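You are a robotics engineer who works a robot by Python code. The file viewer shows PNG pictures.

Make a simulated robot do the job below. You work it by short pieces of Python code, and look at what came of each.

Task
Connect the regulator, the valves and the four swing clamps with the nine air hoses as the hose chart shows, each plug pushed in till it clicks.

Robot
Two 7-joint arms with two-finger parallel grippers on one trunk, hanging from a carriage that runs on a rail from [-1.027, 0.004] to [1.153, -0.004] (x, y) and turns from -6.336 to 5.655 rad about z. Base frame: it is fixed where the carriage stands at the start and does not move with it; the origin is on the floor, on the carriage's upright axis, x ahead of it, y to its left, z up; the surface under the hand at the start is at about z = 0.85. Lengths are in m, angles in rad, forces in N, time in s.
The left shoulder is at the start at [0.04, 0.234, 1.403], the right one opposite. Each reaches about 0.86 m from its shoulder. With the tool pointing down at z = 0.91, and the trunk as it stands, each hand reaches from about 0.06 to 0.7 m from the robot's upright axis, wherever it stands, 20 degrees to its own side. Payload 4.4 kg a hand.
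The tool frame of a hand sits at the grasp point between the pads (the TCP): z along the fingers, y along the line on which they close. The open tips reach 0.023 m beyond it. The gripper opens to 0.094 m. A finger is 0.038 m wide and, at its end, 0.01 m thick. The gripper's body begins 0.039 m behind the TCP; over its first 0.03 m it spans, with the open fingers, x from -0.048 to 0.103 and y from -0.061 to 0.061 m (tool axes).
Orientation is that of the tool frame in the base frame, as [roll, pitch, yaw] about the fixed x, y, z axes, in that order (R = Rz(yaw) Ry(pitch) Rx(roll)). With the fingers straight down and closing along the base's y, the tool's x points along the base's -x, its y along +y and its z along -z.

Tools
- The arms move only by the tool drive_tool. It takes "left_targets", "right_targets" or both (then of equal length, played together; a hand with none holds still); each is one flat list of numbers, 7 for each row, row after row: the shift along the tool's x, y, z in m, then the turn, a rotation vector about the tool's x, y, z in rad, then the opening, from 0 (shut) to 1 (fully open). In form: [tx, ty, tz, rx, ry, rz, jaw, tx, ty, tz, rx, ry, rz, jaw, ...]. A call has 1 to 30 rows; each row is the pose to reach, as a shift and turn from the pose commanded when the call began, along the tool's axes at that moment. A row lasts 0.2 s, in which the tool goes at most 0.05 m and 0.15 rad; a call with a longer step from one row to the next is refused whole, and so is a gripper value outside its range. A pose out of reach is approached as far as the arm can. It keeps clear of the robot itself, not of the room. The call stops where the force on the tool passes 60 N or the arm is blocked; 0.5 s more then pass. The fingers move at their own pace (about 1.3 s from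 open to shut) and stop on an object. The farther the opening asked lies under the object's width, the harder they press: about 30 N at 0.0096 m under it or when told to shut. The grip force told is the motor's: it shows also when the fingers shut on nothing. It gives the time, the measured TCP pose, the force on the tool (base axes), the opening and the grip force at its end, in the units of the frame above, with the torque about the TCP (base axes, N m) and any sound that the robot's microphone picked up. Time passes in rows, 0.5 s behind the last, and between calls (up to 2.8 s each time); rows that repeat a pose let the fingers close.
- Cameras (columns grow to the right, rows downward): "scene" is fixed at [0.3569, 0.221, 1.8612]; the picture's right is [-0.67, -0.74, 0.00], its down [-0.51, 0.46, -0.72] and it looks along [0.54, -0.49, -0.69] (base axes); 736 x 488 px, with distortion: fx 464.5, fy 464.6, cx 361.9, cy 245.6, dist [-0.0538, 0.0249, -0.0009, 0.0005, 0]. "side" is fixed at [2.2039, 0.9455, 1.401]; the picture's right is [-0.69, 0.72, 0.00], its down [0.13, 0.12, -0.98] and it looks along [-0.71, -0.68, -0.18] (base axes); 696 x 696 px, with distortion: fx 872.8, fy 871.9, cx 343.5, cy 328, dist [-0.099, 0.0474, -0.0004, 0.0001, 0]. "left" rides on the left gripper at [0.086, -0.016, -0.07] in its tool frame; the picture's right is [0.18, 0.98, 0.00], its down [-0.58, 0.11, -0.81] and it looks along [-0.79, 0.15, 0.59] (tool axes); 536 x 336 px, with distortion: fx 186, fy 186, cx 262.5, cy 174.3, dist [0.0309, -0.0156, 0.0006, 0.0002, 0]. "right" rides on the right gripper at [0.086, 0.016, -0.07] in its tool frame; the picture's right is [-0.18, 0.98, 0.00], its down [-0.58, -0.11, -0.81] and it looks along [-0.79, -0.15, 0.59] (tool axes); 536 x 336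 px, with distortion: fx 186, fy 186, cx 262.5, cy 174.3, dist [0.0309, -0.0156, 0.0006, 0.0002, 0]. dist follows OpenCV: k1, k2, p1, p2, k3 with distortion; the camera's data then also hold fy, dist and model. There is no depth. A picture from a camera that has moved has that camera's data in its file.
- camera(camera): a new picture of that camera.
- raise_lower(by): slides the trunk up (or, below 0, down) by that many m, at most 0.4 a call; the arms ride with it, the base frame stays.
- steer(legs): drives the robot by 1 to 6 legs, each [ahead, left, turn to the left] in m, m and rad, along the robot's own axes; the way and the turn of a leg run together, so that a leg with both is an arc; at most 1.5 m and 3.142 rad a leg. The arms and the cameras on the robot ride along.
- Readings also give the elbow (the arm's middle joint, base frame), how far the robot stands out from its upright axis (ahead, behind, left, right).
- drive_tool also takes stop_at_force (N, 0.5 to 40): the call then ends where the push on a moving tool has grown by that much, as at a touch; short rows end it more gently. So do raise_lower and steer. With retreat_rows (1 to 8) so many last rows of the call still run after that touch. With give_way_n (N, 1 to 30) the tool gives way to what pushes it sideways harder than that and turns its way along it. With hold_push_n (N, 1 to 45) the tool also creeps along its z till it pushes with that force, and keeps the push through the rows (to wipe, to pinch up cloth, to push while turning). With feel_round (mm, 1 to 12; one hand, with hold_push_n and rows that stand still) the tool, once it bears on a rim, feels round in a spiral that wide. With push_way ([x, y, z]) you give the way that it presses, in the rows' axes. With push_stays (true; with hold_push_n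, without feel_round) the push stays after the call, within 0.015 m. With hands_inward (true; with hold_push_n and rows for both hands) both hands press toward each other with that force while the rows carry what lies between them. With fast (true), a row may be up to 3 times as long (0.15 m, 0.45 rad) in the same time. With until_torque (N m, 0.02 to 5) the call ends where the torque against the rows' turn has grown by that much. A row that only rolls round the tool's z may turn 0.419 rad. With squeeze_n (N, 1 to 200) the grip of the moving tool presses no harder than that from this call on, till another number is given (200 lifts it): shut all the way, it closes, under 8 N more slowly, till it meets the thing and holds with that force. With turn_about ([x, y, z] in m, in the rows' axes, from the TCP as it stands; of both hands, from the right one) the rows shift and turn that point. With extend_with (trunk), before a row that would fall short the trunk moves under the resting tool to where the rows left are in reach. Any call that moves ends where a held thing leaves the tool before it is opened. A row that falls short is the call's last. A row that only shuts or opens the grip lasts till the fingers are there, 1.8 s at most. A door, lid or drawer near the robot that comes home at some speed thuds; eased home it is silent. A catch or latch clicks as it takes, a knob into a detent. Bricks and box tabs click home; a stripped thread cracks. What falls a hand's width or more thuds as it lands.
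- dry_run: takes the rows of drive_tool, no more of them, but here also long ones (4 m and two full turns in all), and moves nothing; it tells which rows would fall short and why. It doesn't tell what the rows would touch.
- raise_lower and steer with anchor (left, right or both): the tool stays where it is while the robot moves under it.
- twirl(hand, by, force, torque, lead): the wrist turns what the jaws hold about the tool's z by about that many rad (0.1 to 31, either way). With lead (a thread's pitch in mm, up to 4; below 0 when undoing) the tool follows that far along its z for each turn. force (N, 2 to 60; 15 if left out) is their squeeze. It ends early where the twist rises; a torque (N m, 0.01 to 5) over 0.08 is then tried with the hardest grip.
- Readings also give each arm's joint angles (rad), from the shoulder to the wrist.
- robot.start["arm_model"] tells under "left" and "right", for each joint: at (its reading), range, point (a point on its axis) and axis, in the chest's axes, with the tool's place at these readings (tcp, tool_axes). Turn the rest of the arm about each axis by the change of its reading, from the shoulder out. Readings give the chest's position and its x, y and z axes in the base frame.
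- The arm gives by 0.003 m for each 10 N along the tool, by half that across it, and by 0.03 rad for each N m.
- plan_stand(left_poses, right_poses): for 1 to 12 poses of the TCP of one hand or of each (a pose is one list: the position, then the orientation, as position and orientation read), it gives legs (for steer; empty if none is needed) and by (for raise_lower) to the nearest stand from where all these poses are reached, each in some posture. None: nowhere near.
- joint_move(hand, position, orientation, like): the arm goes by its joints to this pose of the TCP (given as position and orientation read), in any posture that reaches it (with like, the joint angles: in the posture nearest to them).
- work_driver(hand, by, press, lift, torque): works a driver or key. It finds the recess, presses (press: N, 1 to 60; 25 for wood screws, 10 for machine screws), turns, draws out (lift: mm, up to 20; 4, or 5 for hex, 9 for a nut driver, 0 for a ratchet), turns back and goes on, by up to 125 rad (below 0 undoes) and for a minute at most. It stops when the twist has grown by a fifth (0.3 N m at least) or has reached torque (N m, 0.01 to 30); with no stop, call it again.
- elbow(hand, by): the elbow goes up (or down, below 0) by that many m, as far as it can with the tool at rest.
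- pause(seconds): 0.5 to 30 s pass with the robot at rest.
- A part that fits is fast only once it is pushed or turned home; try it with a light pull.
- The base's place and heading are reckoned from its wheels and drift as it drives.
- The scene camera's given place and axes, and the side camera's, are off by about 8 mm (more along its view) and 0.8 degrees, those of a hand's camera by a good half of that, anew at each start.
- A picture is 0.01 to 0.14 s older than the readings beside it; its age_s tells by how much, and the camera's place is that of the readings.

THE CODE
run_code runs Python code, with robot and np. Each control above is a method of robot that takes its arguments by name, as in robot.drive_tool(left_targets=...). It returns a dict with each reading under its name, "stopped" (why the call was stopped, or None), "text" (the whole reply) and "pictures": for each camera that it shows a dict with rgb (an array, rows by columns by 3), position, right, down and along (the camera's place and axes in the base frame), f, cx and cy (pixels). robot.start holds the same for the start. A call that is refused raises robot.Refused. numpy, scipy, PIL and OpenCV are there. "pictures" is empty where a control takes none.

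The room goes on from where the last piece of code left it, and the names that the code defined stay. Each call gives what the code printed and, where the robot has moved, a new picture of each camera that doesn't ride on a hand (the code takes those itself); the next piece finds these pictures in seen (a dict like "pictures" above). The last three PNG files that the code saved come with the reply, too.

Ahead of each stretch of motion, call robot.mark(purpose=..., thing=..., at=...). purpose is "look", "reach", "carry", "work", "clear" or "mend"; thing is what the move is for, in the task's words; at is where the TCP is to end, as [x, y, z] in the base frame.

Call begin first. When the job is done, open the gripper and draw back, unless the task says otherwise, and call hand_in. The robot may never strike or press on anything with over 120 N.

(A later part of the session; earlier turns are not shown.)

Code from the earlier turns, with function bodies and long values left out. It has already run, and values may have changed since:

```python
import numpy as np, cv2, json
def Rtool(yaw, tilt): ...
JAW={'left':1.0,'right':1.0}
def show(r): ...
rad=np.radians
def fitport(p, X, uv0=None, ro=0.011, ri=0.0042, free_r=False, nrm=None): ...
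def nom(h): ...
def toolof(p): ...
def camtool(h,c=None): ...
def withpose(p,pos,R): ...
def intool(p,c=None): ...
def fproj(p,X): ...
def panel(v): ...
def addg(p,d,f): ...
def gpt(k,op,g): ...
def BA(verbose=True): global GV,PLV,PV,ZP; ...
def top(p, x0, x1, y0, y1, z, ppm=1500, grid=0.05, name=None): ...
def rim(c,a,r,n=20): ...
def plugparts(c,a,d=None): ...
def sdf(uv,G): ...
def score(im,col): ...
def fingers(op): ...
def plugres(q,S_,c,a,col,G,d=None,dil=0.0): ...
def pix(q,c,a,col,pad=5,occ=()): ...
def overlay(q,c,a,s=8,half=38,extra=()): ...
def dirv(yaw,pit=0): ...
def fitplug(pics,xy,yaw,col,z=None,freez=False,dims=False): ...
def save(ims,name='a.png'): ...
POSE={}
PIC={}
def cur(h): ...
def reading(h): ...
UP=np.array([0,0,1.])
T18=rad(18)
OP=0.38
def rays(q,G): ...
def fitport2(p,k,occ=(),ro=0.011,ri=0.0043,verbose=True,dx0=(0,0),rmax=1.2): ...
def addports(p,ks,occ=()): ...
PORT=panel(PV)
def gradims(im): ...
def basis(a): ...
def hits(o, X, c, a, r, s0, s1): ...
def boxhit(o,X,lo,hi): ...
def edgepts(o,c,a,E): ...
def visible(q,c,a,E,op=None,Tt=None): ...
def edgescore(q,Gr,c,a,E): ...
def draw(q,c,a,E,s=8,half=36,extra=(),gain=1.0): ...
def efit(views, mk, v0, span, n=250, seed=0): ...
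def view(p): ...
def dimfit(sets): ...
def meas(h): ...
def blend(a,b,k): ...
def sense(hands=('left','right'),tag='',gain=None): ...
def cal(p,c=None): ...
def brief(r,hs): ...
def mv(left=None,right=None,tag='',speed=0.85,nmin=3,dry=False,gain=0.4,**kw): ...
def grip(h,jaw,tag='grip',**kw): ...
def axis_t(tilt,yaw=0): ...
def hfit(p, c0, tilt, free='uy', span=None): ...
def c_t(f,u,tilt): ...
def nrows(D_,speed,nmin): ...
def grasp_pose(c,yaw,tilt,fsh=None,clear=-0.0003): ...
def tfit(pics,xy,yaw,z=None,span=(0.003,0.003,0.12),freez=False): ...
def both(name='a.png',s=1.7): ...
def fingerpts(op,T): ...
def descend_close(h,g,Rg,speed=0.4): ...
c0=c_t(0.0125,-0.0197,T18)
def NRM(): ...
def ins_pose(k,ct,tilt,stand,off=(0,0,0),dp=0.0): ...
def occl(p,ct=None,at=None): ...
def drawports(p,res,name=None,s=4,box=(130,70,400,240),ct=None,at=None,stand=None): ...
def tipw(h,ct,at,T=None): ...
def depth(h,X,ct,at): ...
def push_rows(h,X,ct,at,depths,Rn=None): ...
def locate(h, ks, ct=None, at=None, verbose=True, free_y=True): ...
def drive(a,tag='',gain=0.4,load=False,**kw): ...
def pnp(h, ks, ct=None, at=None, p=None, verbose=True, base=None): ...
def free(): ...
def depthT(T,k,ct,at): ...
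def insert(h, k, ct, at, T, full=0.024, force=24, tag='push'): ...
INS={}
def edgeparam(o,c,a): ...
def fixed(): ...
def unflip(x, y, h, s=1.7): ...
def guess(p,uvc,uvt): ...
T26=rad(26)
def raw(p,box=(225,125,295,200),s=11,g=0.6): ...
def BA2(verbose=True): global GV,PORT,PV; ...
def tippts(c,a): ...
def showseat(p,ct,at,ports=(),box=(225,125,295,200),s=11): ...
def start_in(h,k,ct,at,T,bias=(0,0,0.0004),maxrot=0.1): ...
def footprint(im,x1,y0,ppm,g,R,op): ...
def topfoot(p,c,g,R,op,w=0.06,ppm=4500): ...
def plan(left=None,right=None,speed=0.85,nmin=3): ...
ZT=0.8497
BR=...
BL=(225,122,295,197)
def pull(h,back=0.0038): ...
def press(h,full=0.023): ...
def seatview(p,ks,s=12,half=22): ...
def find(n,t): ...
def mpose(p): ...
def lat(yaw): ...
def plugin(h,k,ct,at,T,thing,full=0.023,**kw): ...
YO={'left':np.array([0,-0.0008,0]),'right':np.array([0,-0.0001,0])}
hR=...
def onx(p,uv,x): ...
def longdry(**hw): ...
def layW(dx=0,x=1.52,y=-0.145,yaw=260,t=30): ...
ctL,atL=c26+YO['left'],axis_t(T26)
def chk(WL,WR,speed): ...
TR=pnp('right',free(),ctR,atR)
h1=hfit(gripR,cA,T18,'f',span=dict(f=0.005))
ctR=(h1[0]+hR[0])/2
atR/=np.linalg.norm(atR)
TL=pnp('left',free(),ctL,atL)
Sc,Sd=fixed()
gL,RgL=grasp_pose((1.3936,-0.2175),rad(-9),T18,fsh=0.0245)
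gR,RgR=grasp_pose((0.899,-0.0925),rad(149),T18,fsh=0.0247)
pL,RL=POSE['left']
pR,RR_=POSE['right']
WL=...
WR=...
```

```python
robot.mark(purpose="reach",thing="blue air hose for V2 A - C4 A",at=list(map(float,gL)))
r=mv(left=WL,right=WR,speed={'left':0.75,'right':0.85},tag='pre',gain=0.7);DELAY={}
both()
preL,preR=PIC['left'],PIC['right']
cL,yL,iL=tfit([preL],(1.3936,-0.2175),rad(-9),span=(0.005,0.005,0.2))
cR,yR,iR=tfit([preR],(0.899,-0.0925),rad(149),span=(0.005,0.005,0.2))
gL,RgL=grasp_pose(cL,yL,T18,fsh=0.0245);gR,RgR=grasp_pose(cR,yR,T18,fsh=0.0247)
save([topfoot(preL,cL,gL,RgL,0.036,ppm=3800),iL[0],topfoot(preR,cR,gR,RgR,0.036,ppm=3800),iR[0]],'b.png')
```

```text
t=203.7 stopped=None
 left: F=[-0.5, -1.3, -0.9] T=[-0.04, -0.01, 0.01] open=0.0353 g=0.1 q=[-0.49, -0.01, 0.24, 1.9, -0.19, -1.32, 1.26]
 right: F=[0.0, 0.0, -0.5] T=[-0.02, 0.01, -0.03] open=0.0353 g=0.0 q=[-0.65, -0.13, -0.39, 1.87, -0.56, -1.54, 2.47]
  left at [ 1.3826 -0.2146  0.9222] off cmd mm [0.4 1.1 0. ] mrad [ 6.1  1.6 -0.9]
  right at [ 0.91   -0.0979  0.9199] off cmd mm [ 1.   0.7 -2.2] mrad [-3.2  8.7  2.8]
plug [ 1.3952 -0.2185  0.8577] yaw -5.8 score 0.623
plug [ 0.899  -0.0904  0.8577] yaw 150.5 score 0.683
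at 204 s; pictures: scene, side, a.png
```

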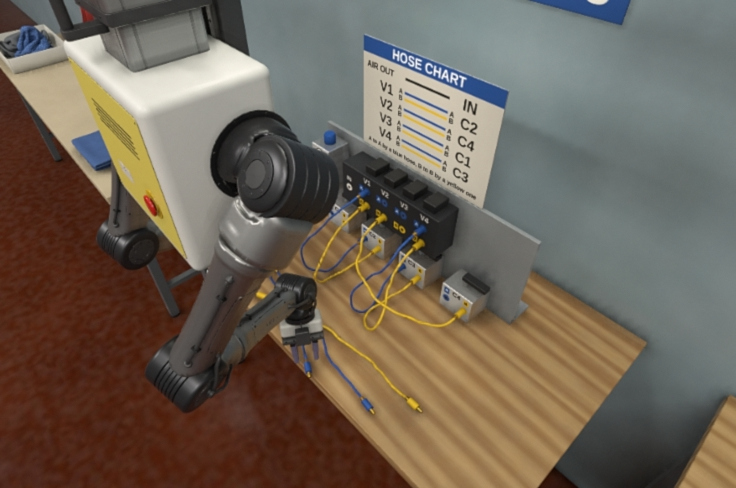

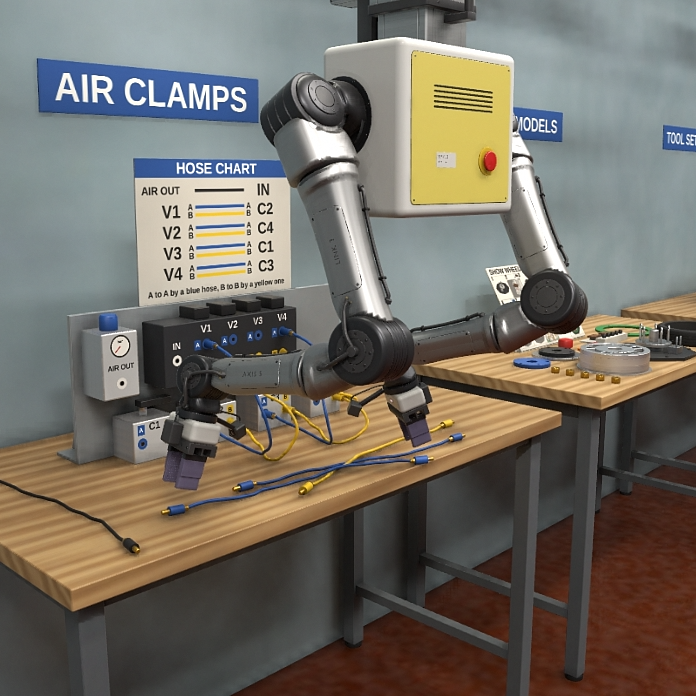

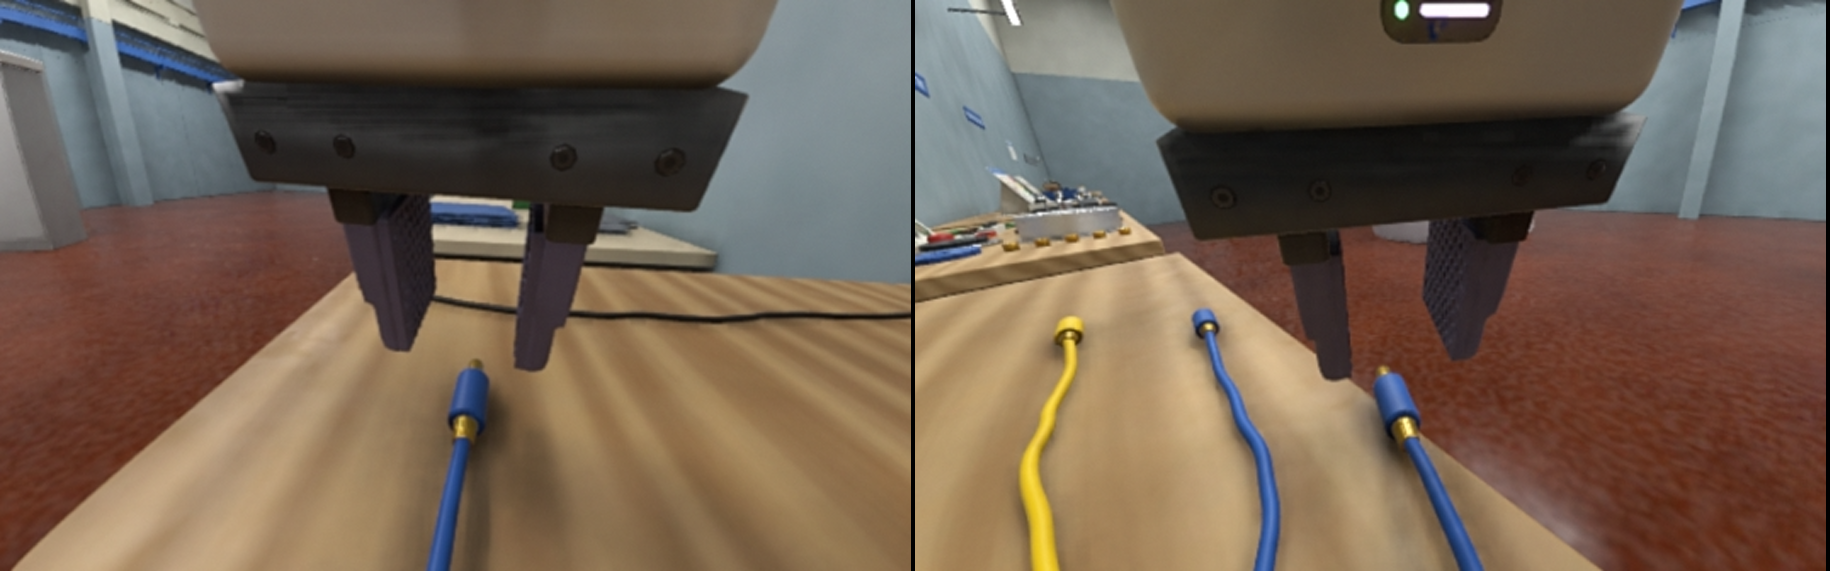

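```python
save([topfoot(preL,cL,gL,RgL,0.036,ppm=3800),iL[0]],'b.png');save([topfoot(preR,cR,gR,RgR,0.036,ppm=3800),iR[0]],'c.png')
c2,y2,i2=tfit([preR,Sc],cR[:2],yR,freez=True)
```

```text
plug [ 0.8989 -0.0904  0.8577] yaw 150.6 score 0.677
at 204 s; pictures: b.png, c.png
```

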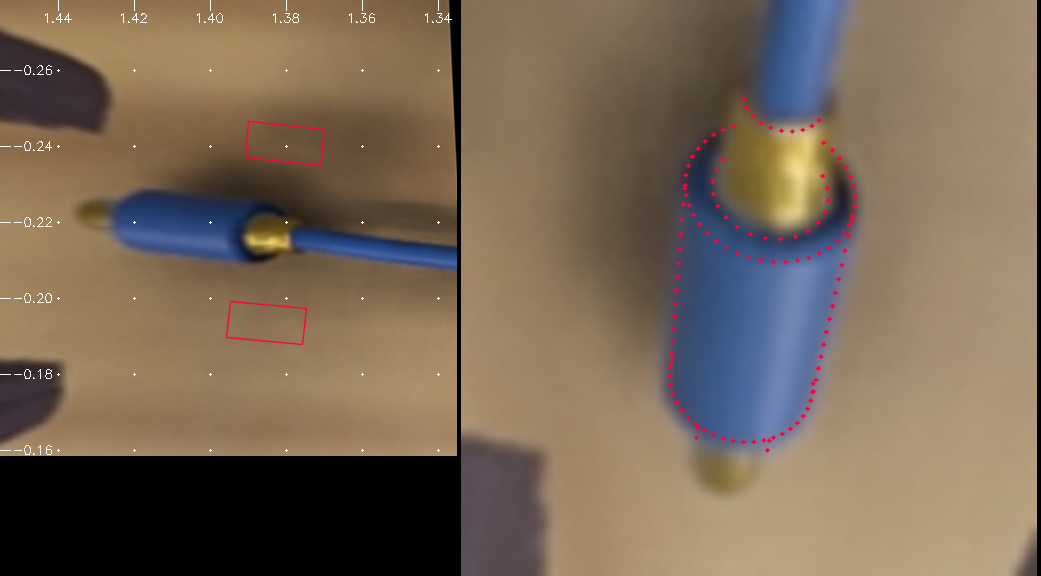

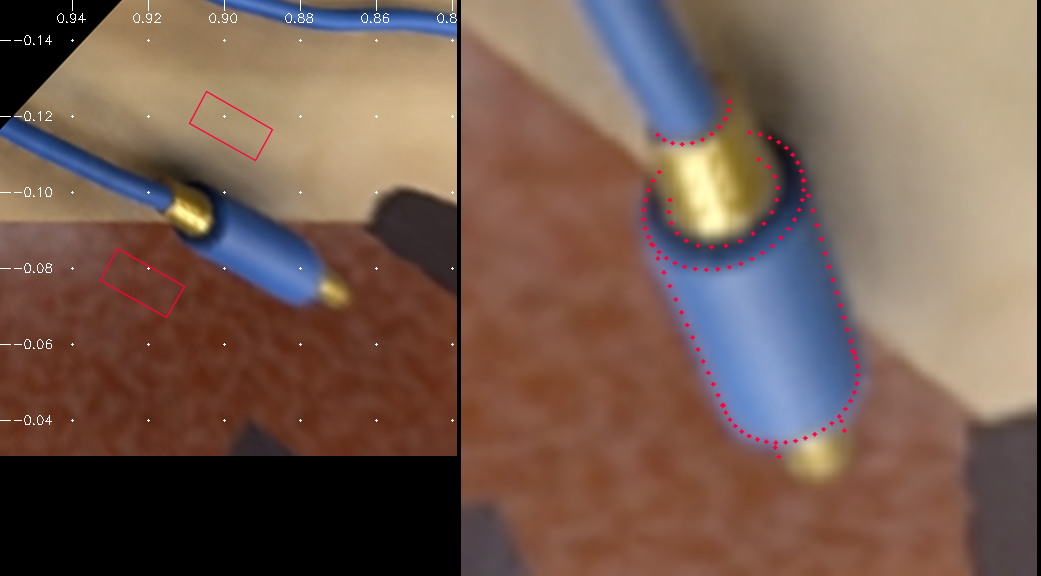

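```python
gL,RgL=grasp_pose(cL,yL,T18,fsh=0.024);gR,RgR=grasp_pose(cR,yR,T18,fsh=0.0243,clear=0.0004)
robot.mark(purpose="reach",thing="blue air hose for V2 A - C4 A",at=list(map(float,gR)))
CLOSE={'left','right'}
r=mv(left=[(gL,RgL)],right=[(gR,RgR)],speed=0.4,tag='grip',gain=0.4);CLOSE=set()
gripL,gripR=PIC['left'],PIC['right']
both()
def geo(h,c,tilt):
    p,R=gripL['pose'] if h=='left' else gripR['pose'];ct=R.T@(c-p);ct[1]=YO[h][1];return ct
geoL,geoR=geo('left',cL,T18),geo('right',cR,T18);print(geoL,geoR,c0)
hL=hfit(gripL,geoL,T18,'up');hR=hfit(gripR,geoR,T18,'up')
save([showseat(gripL,geoL,axis_t(T18),box=BL,s=6),showseat(gripL,hL[0],hL[1],box=BL,s=6),showseat(gripR,geoR,axis_t(T18),box=BR,s=6),showseat(gripR,hR[0],hR[1],box=BR,s=6)],'b.png')
```

```text
t=205.6 stopped=None
 left: F=[-0.1, 0.1, 0.2] T=[0.0, -0.01, 0.01] open=0.0147 g=29.8 q=[-0.44, -0.02, 0.25, 1.73, -0.22, -1.2, 1.33]
 right: F=[0.3, -0.2, 0.1] T=[-0.01, 0.0, -0.03] open=0.0148 g=30.0 q=[-0.61, -0.11, -0.37, 1.73, -0.52, -1.44, 2.5]
  left at [ 1.3847 -0.2158  0.8767] off cmd mm [ 0.5  1.6 -0.5] mrad [-0.7  0.5  0.9]
  right at [ 0.9084 -0.0962  0.8788] off cmd mm [-0.4 -0.2  1. ] mrad [-1.6 -3.  -5.4]
[-0.0044 -0.0008  0.0217] [-0.0043 -0.0001  0.023 ] [-0.0058  0.      0.0226]
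 in hand {'u': -1.01, 'p': 9.43} score 0.468
 in hand {'u': -0.78, 'p': 2.59} score 0.613
at 206 s; pictures: scene, side, a.png, b.png
```

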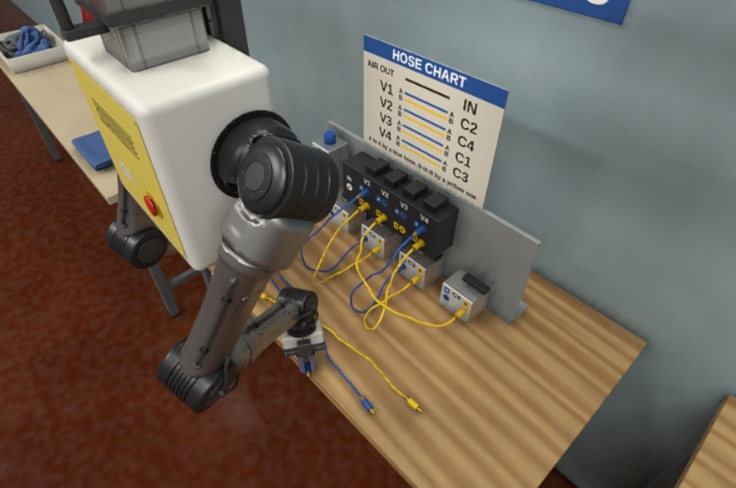

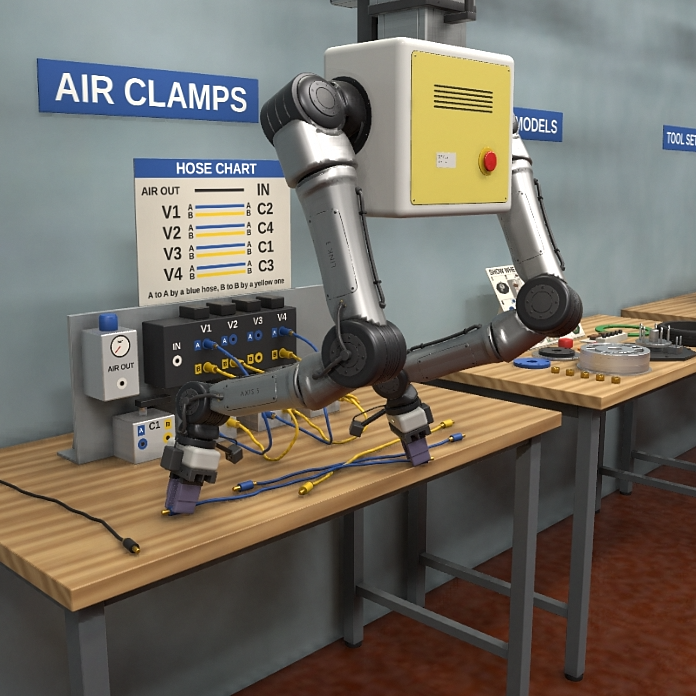

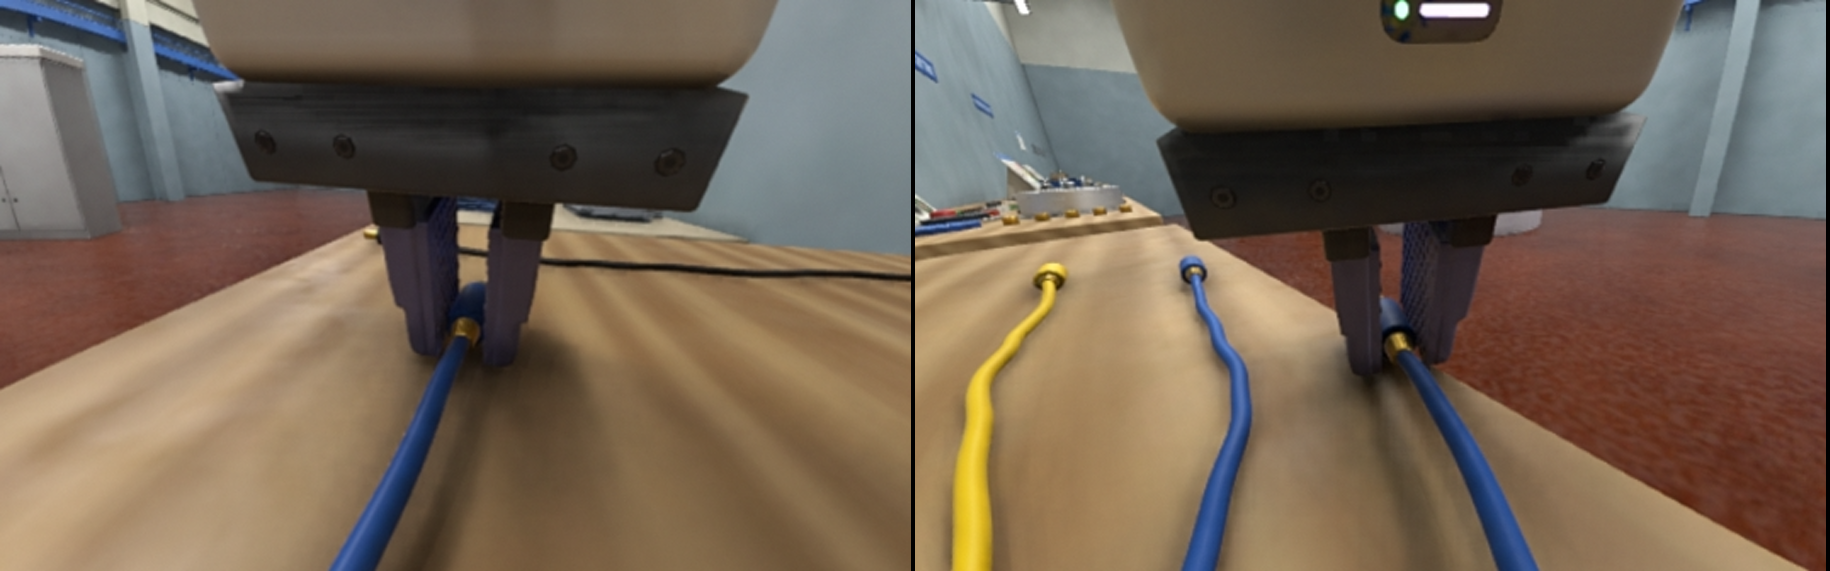

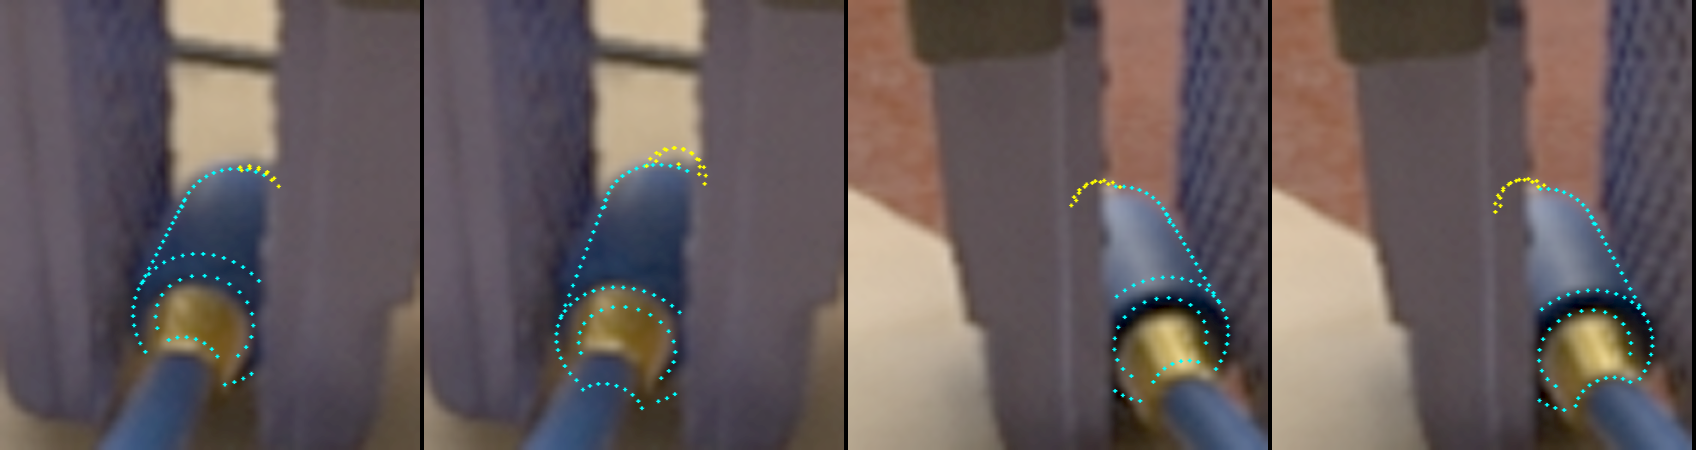

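```python
def adj(ct,tilt,f=0,u=0,p=0): return ct+c_t(f*1e-3,u*1e-3,tilt),axis_t(tilt-rad(p))
ctL,atL=adj(geoL,T18,-1.1,0.0,2.6);ctR,atR=adj(geoR,T18,-1.3,-0.15,2.5)
save([showseat(gripL,ctL,atL,box=BL,s=9),showseat(gripR,ctR,atR,box=BR,s=9)],'a.png')
def tiltof(at): return np.arcsin(at[2])
sL=ins_pose('V2A',ctL,tiltof(atL),0.016);sR=ins_pose('C4A',ctR,tiltof(atR),0.016)
print(sL[0],sR[0])
pL,RL=POSE['left'];pR,RR_=POSE['right']
WL=[(pL+np.array([-0.012,0,0.05]),RL),((1.30,-0.225,1.07),Rtool(rad(-20),T18)),((1.15,-0.28,1.17),Rtool(rad(-60),T18)),((1.055,-0.37,1.15),Rtool(rad(-87),rad(16))),(sL[0]+np.array([0,0.01,0.012]),sL[1]),sL]
WR=[(pR+np.array([0.005,-0.005,0.05]),RR_),((0.87,-0.16,1.06),Rtool(rad(180),T18)),((0.81,-0.29,1.12),Rtool(rad(240),T18)),((0.797,-0.41,1.03),Rtool(rad(269),rad(16))),(sR[0]+np.array([0,0.004,0.025]),sR[1]),sR]
sp={'left':0.72,'right':0.85}
chk(WL,WR,sp);mv(left=WL,right=WR,speed=sp,dry=True)
```

```text
[ 1.0461 -0.4379  1.0885] [ 0.8001 -0.437   0.9095]
([1.39, -0.22, 0.87], [0.9, -0.09, 0.87], 0.506)
([1.38, -0.22, 0.91], [0.91, -0.1, 0.91], 0.493)
([1.36, -0.22, 0.96], [0.89, -0.11, 0.97], 0.481)
([1.33, -0.23, 1.02], [0.87, -0.14, 1.02], 0.465)
([1.28, -0.24, 1.08], [0.85, -0.17, 1.05], 0.435)
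([1.24, -0.25, 1.12], [0.84, -0.2, 1.07], 0.404)
([1.19, -0.27, 1.14], [0.82, -0.23, 1.09], 0.373)
([1.14, -0.3, 1.15], [0.81, -0.26, 1.1], 0.337)
([1.1, -0.33, 1.15], [0.8, -0.3, 1.1], 0.297)
([1.06, -0.37, 1.13], [0.8, -0.36, 1.07], 0.265)
([1.05, -0.41, 1.11], [0.8, -0.41, 1.02], 0.264)
([1.05, -0.44, 1.08], [0.8, -0.43, 0.97], 0.273)
([1.05, -0.45, 1.07], [0.8, -0.44, 0.92], 0.286)
([1.05, -0.45, 1.07], [0.8, -0.44, 0.9], 0.3)
([1.05, -0.45, 1.07], [0.8, -0.45, 0.89], 0.304)
28 rows: left hand would fall short: row 11, 12, 13, 16, 17, 18 (row 11: joint 4 at its end (1 is at the shoulder); short by 0.017 m and 0.052 rad; another posture of the arm reaches the last pose; with extend_with the robot looks for a place from which the rows are in reach)
at 206 s; pictures: scene, side, a.png
```

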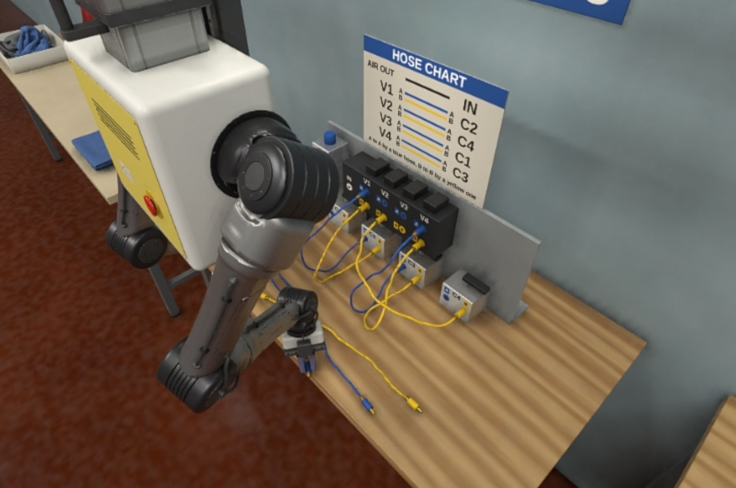

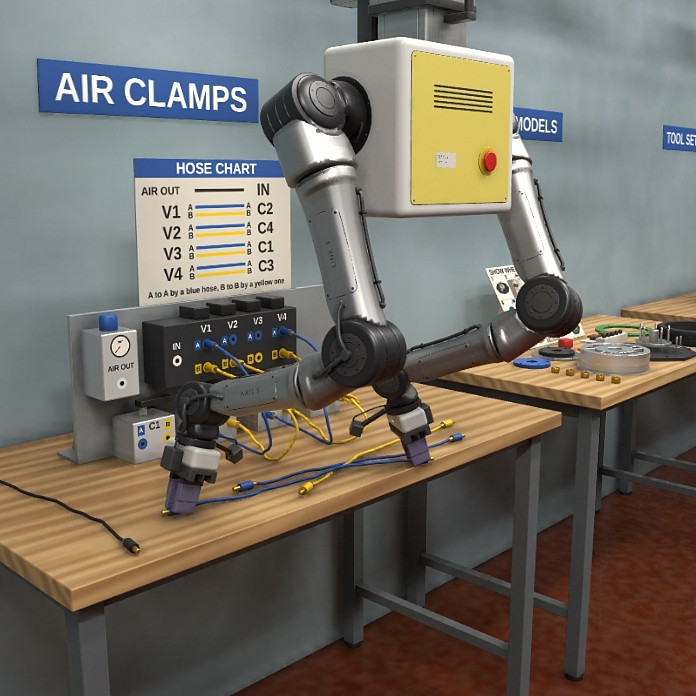

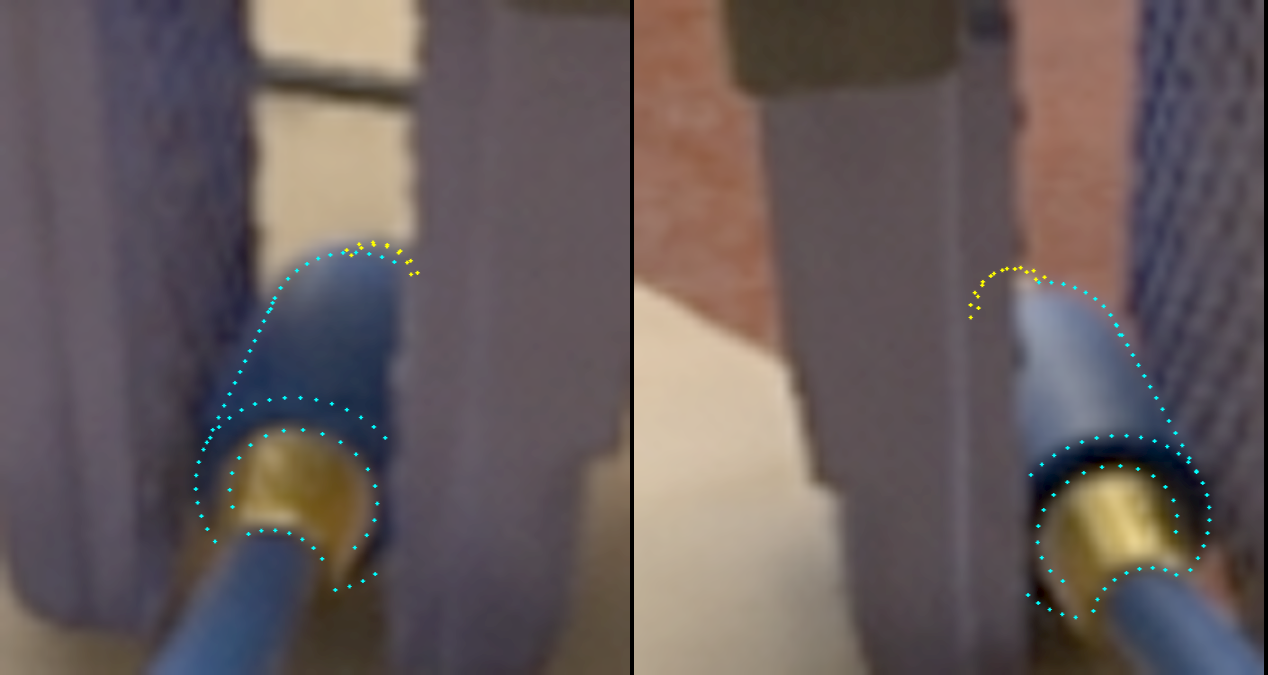

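```python
ctL,atL=adj(geoL,T18,-1.0,0.25,2.6);sL=ins_pose('V2A',ctL,tiltof(atL),0.016)
WL=[(pL+np.array([-0.012,-0.003,0.05]),RL),((1.315,-0.265,1.04),Rtool(rad(-25),T18)),((1.18,-0.345,1.13),Rtool(rad(-62),T18)),((1.065,-0.40,1.135),Rtool(rad(-87),rad(16))),(sL[0]+np.array([0,0.008,0.012]),sL[1]),sL]
sp={'left':0.62,'right':0.85}
chk(WL,WR,sp);r=mv(left=WL,right=WR,speed=sp,dry=True)
if 'every row is in reach' in r['text']:
    robot.mark(purpose="carry",thing="blue air hose V2 A - C4 A",at=list(map(float,sL[0])))
    r=mv(left=WL,right=WR,speed=sp,tag='carry',gain=0.7)
    both()
    TL=pnp('left',free(),ctL,atL);depthT(TL,'V2A',ctL,atL)
    TR=pnp('right',free(),ctR,atR);depthT(TR,'C4A',ctR,atR)
    save([showseat(PIC['left'],ctL,atL,['V2A'],box=BL,s=9),showseat(PIC['right'],ctR,atR,['C4A'],box=BR,s=9)],'b.png')
```

```text
([1.39, -0.22, 0.87], [0.9, -0.09, 0.87], 0.506)
([1.39, -0.22, 0.9], [0.91, -0.1, 0.91], 0.496)
([1.37, -0.23, 0.94], [0.89, -0.11, 0.97], 0.491)
([1.34, -0.25, 0.99], [0.87, -0.14, 1.02], 0.486)
([1.31, -0.28, 1.03], [0.85, -0.17, 1.05], 0.472)
([1.28, -0.3, 1.07], [0.84, -0.2, 1.07], 0.451)
([1.24, -0.32, 1.09], [0.82, -0.23, 1.09], 0.425)
([1.2, -0.35, 1.11], [0.81, -0.26, 1.1], 0.393)
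([1.15, -0.37, 1.11], [0.8, -0.3, 1.1], 0.352)
([1.1, -0.39, 1.12], [0.8, -0.36, 1.07], 0.306)
([1.06, -0.41, 1.11], [0.8, -0.41, 1.02], 0.28)
([1.05, -0.43, 1.09], [0.8, -0.43, 0.97], 0.278)
([1.05, -0.44, 1.07], [0.8, -0.44, 0.92], 0.288)
([1.05, -0.45, 1.07], [0.8, -0.44, 0.9], 0.3)
([1.05, -0.45, 1.07], [0.8, -0.45, 0.89], 0.304)
28 rows: every row is in reach
t=211.7 stopped=None
 left: F=[-1.0, -0.1, 0.2] T=[0.01, -0.02, 0.01] open=0.0147 g=30.0 q=[0.16, -0.08, -0.53, 1.83, -0.13, -1.77, 0.51]
 right: F=[0.6, -0.4, 0.6] T=[0.03, -0.03, -0.02] open=0.0148 g=30.3 q=[0.03, 0.15, -0.26, 1.48, 0.09, -1.2, 0.25]
  left at [ 1.0464 -0.4392  1.0879] off cmd mm [ 0.3 -1.4 -0.3] mrad [-4.2 -1.6  7.1]
  right at [ 0.7998 -0.4376  0.9098] off cmd mm [-0.3 -0.6  0.3] mrad [-3.8 -2.2 -6.8]
 pnp mm [-0.08  0.6   0.51] mrad [-0.3 -0.9  0.5] | C1B:[0. 0.] V2A:[ 0.1 -0.1] V3A:[-0. -0.] V3B:[-0.  0.] IN:[ 0.  -0.1] OUT:[0. 0.]
  tip depth mm -15.1 lateral x,z [0.5 0.3] axis off deg [0.4 0.3]
 pnp mm [0. 0. 0.] mrad [0. 0. 0.] | 
  tip depth mm -15.3 lateral x,z [-0.5  0.4] axis off deg [-0.4  0.2]
at 212 s; pictures: scene, side, a.png, b.png
```

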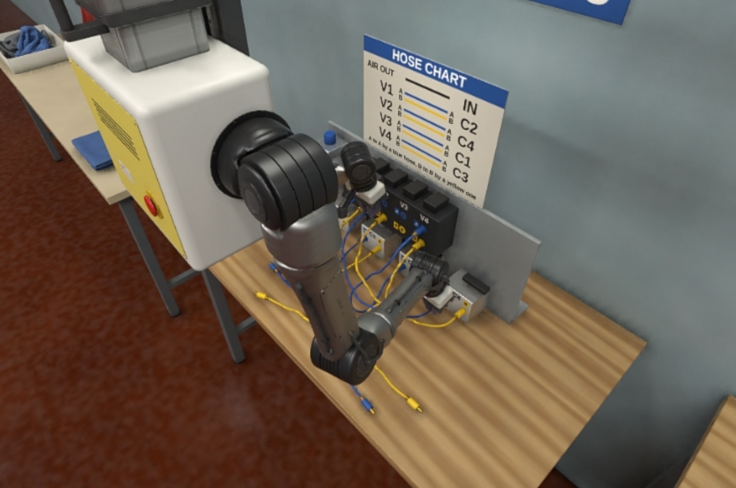

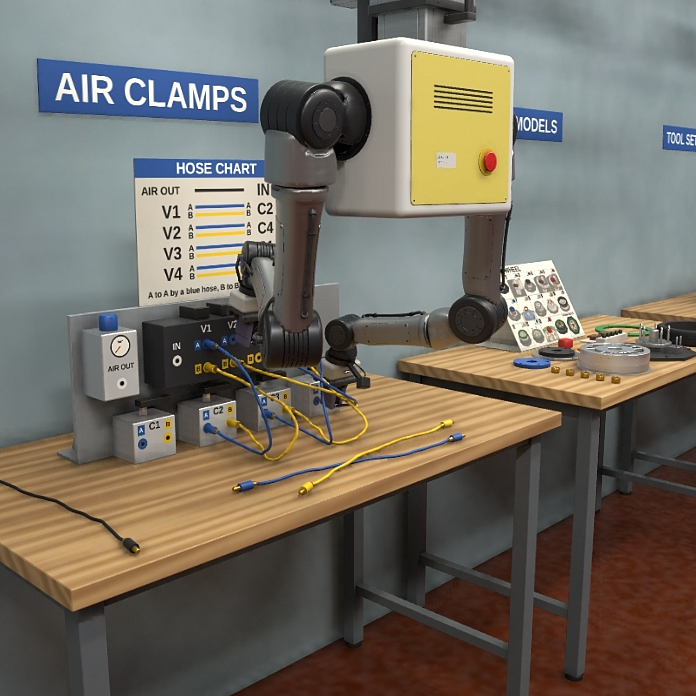

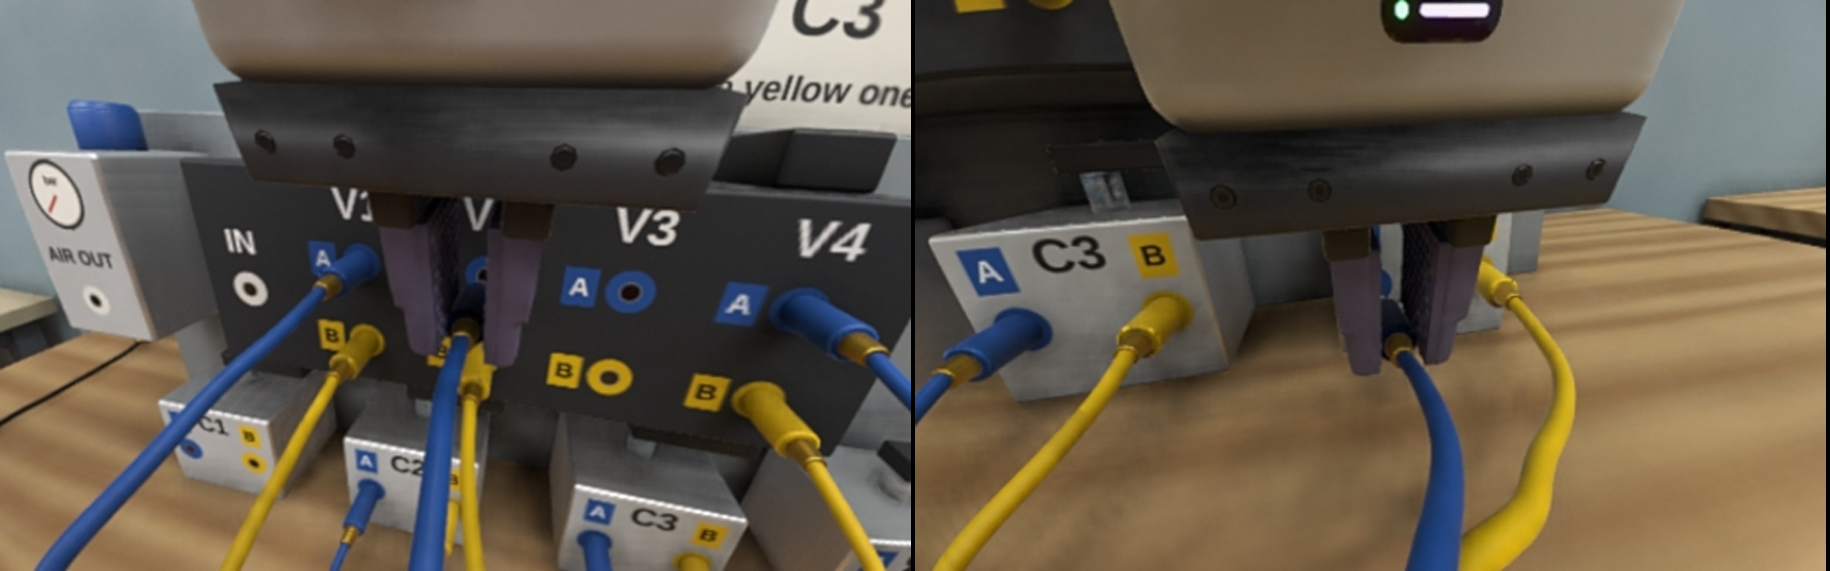

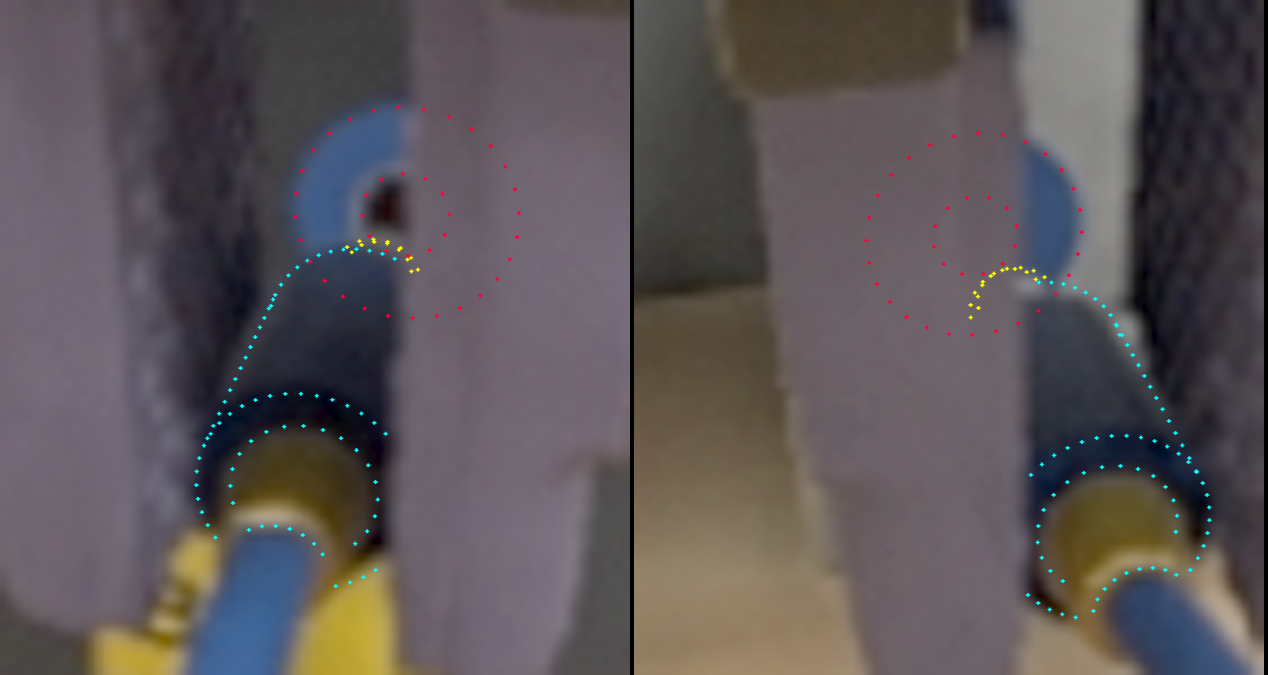

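```python
ctR,atR=adj(geoR,T18,-1.3,-0.45,2.1)
ok=plugin('right','C4A',ctR,atR,TR,"blue air hose plug into C4 A",bias=(0,0,0.0003))
both()
save([showseat(PIC['right'],ctR,atR,['C4A'],box=BR,s=9),raw(PIC['right'],BR,9)],'b.png')
```

```text
t=213.9 stopped=stopped in row 8 (right hand): the force on the tool changed by as much as was asked; the commanded pose now lies on the row's line, as far along as the tool got
 right: F=[-1.0, 2.0, 2.0] T=[0.0, 0.0, -0.02] open=0.0148 g=30.2 q=[0.08, 0.15, -0.26, 1.43, 0.1, -1.19, 0.23]
 | stopped in row 8 (right hand): the force on the tool changed by as much as was asked; the commanded pose now lies on the row's line, as far along as the tool got
  right at [ 0.7996 -0.4548  0.9106] off cmd mm [-0.4  3.   0.5] mrad [3.7 0.5 2.5]
  tip depth mm 1.9 lateral x,z [-0.4  0.7] axis off deg [ 0.1 -0.2]
NOT IN THE HOLE
at 214 s; pictures: scene, side, a.png, b.png
```

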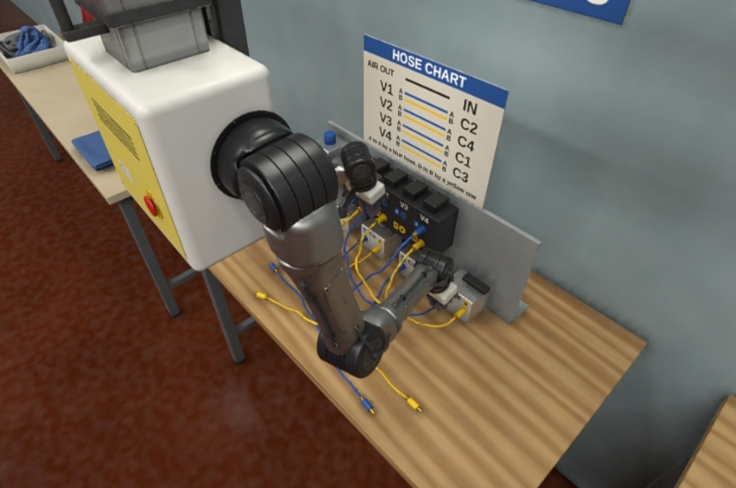

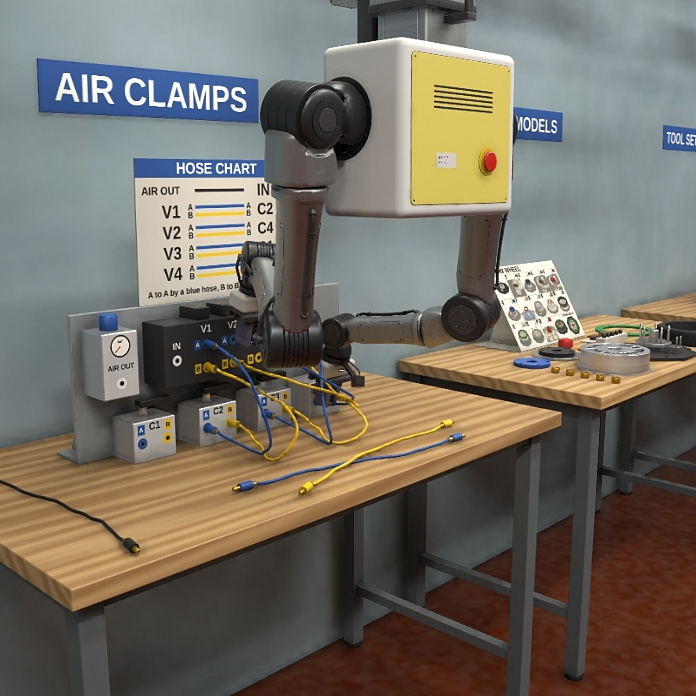

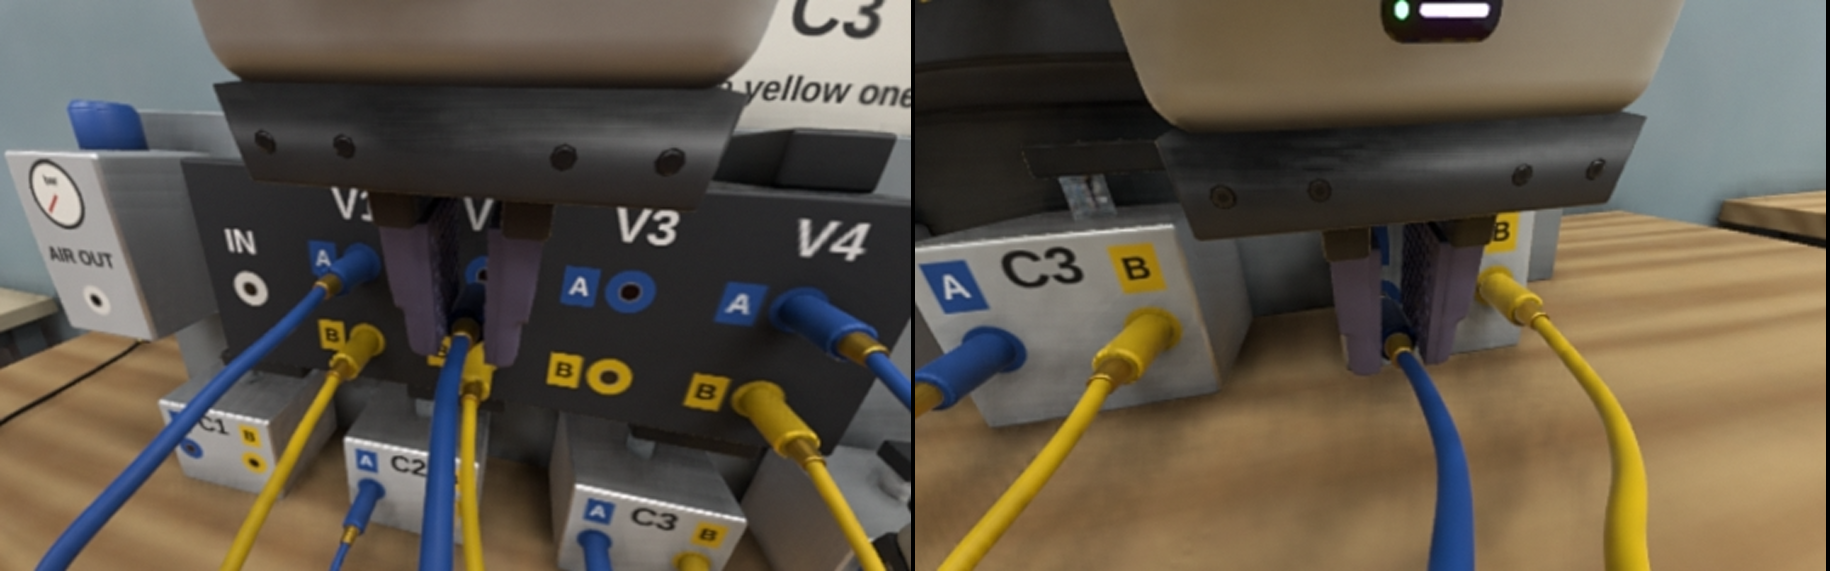

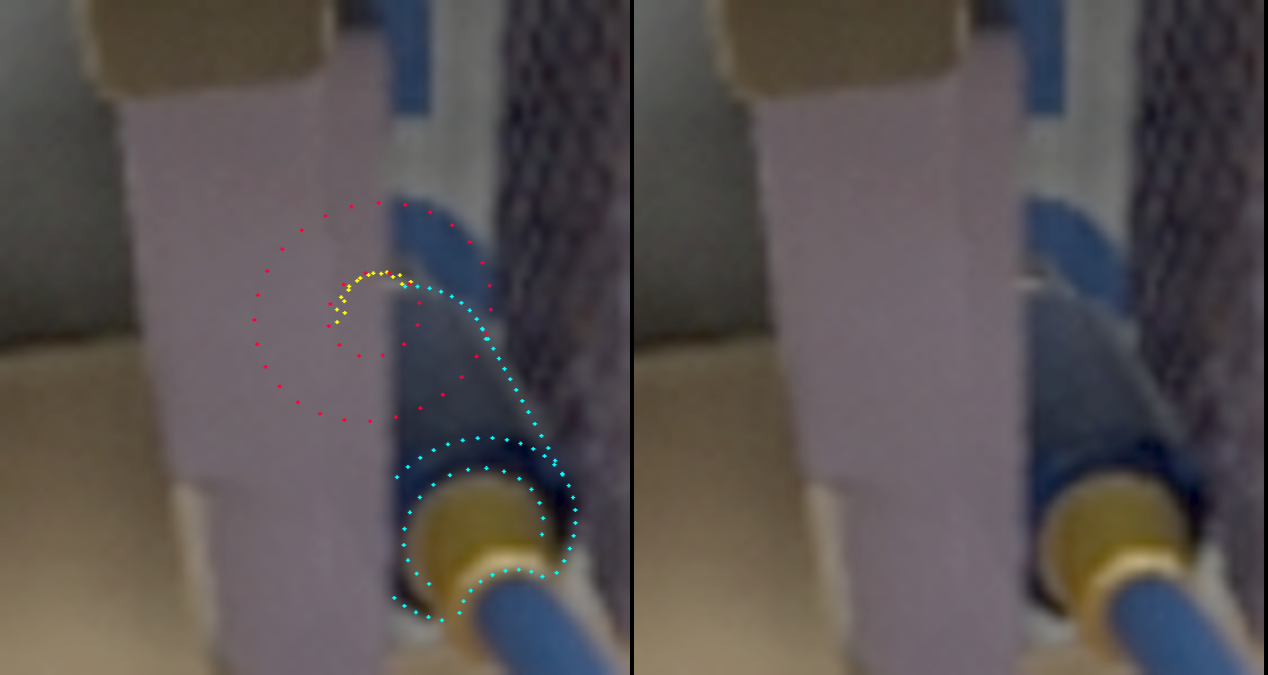

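```python
def go_on(h,dx,dz,ds=(0.0015,0.003,0.0045,0.006),F=9):
    I=INS[h];p0,R0=POSE[h];tip=I['ct']+I['at']*0.027;n=NRM();e=p0+R0@tip-PORT[I['k']];la=e-(e@n)*n+np.array([dx,0,dz]);rows=[]
    for d in ds: rows+=list(R0.T@(PORT[I['k']]+la+n*d-R0@tip-p0))+[0,0,0,JAW[h]]
    r=drive({h+'_targets':[float(x) for x in rows]},'go_on',load=True,stop_at_force=F)
    I['la']=la
    d=depthT(pnp(h,free(),I['ct'],I['at'],verbose=False),I['k'],I['ct'],I['at']);return (not r['stopped']) and d>0.003
ok=go_on('right',-0.0005,0.0008)
save([showseat(PIC['right'],ctR,atR,['C4A'],box=BR,s=9),raw(PIC['right'],BR,9)],'b.png')
```

```text
t=215.1 stopped=None
 right: F=[0.7, 3.8, 3.8] T=[-0.05, -0.02, 0.05] open=0.0148 g=30.0 q=[0.08, 0.15, -0.26, 1.42, 0.1, -1.19, 0.23]
  right at [ 0.8002 -0.4574  0.9112] off cmd mm [ 1.2  1.6 -0.2] mrad [-2.2 -1.2  0.2]
  tip depth mm 4.5 lateral x,z [0.3 1.3] axis off deg [ 0.2 -0.1]
at 215 s; pictures: scene, side, b.png
```

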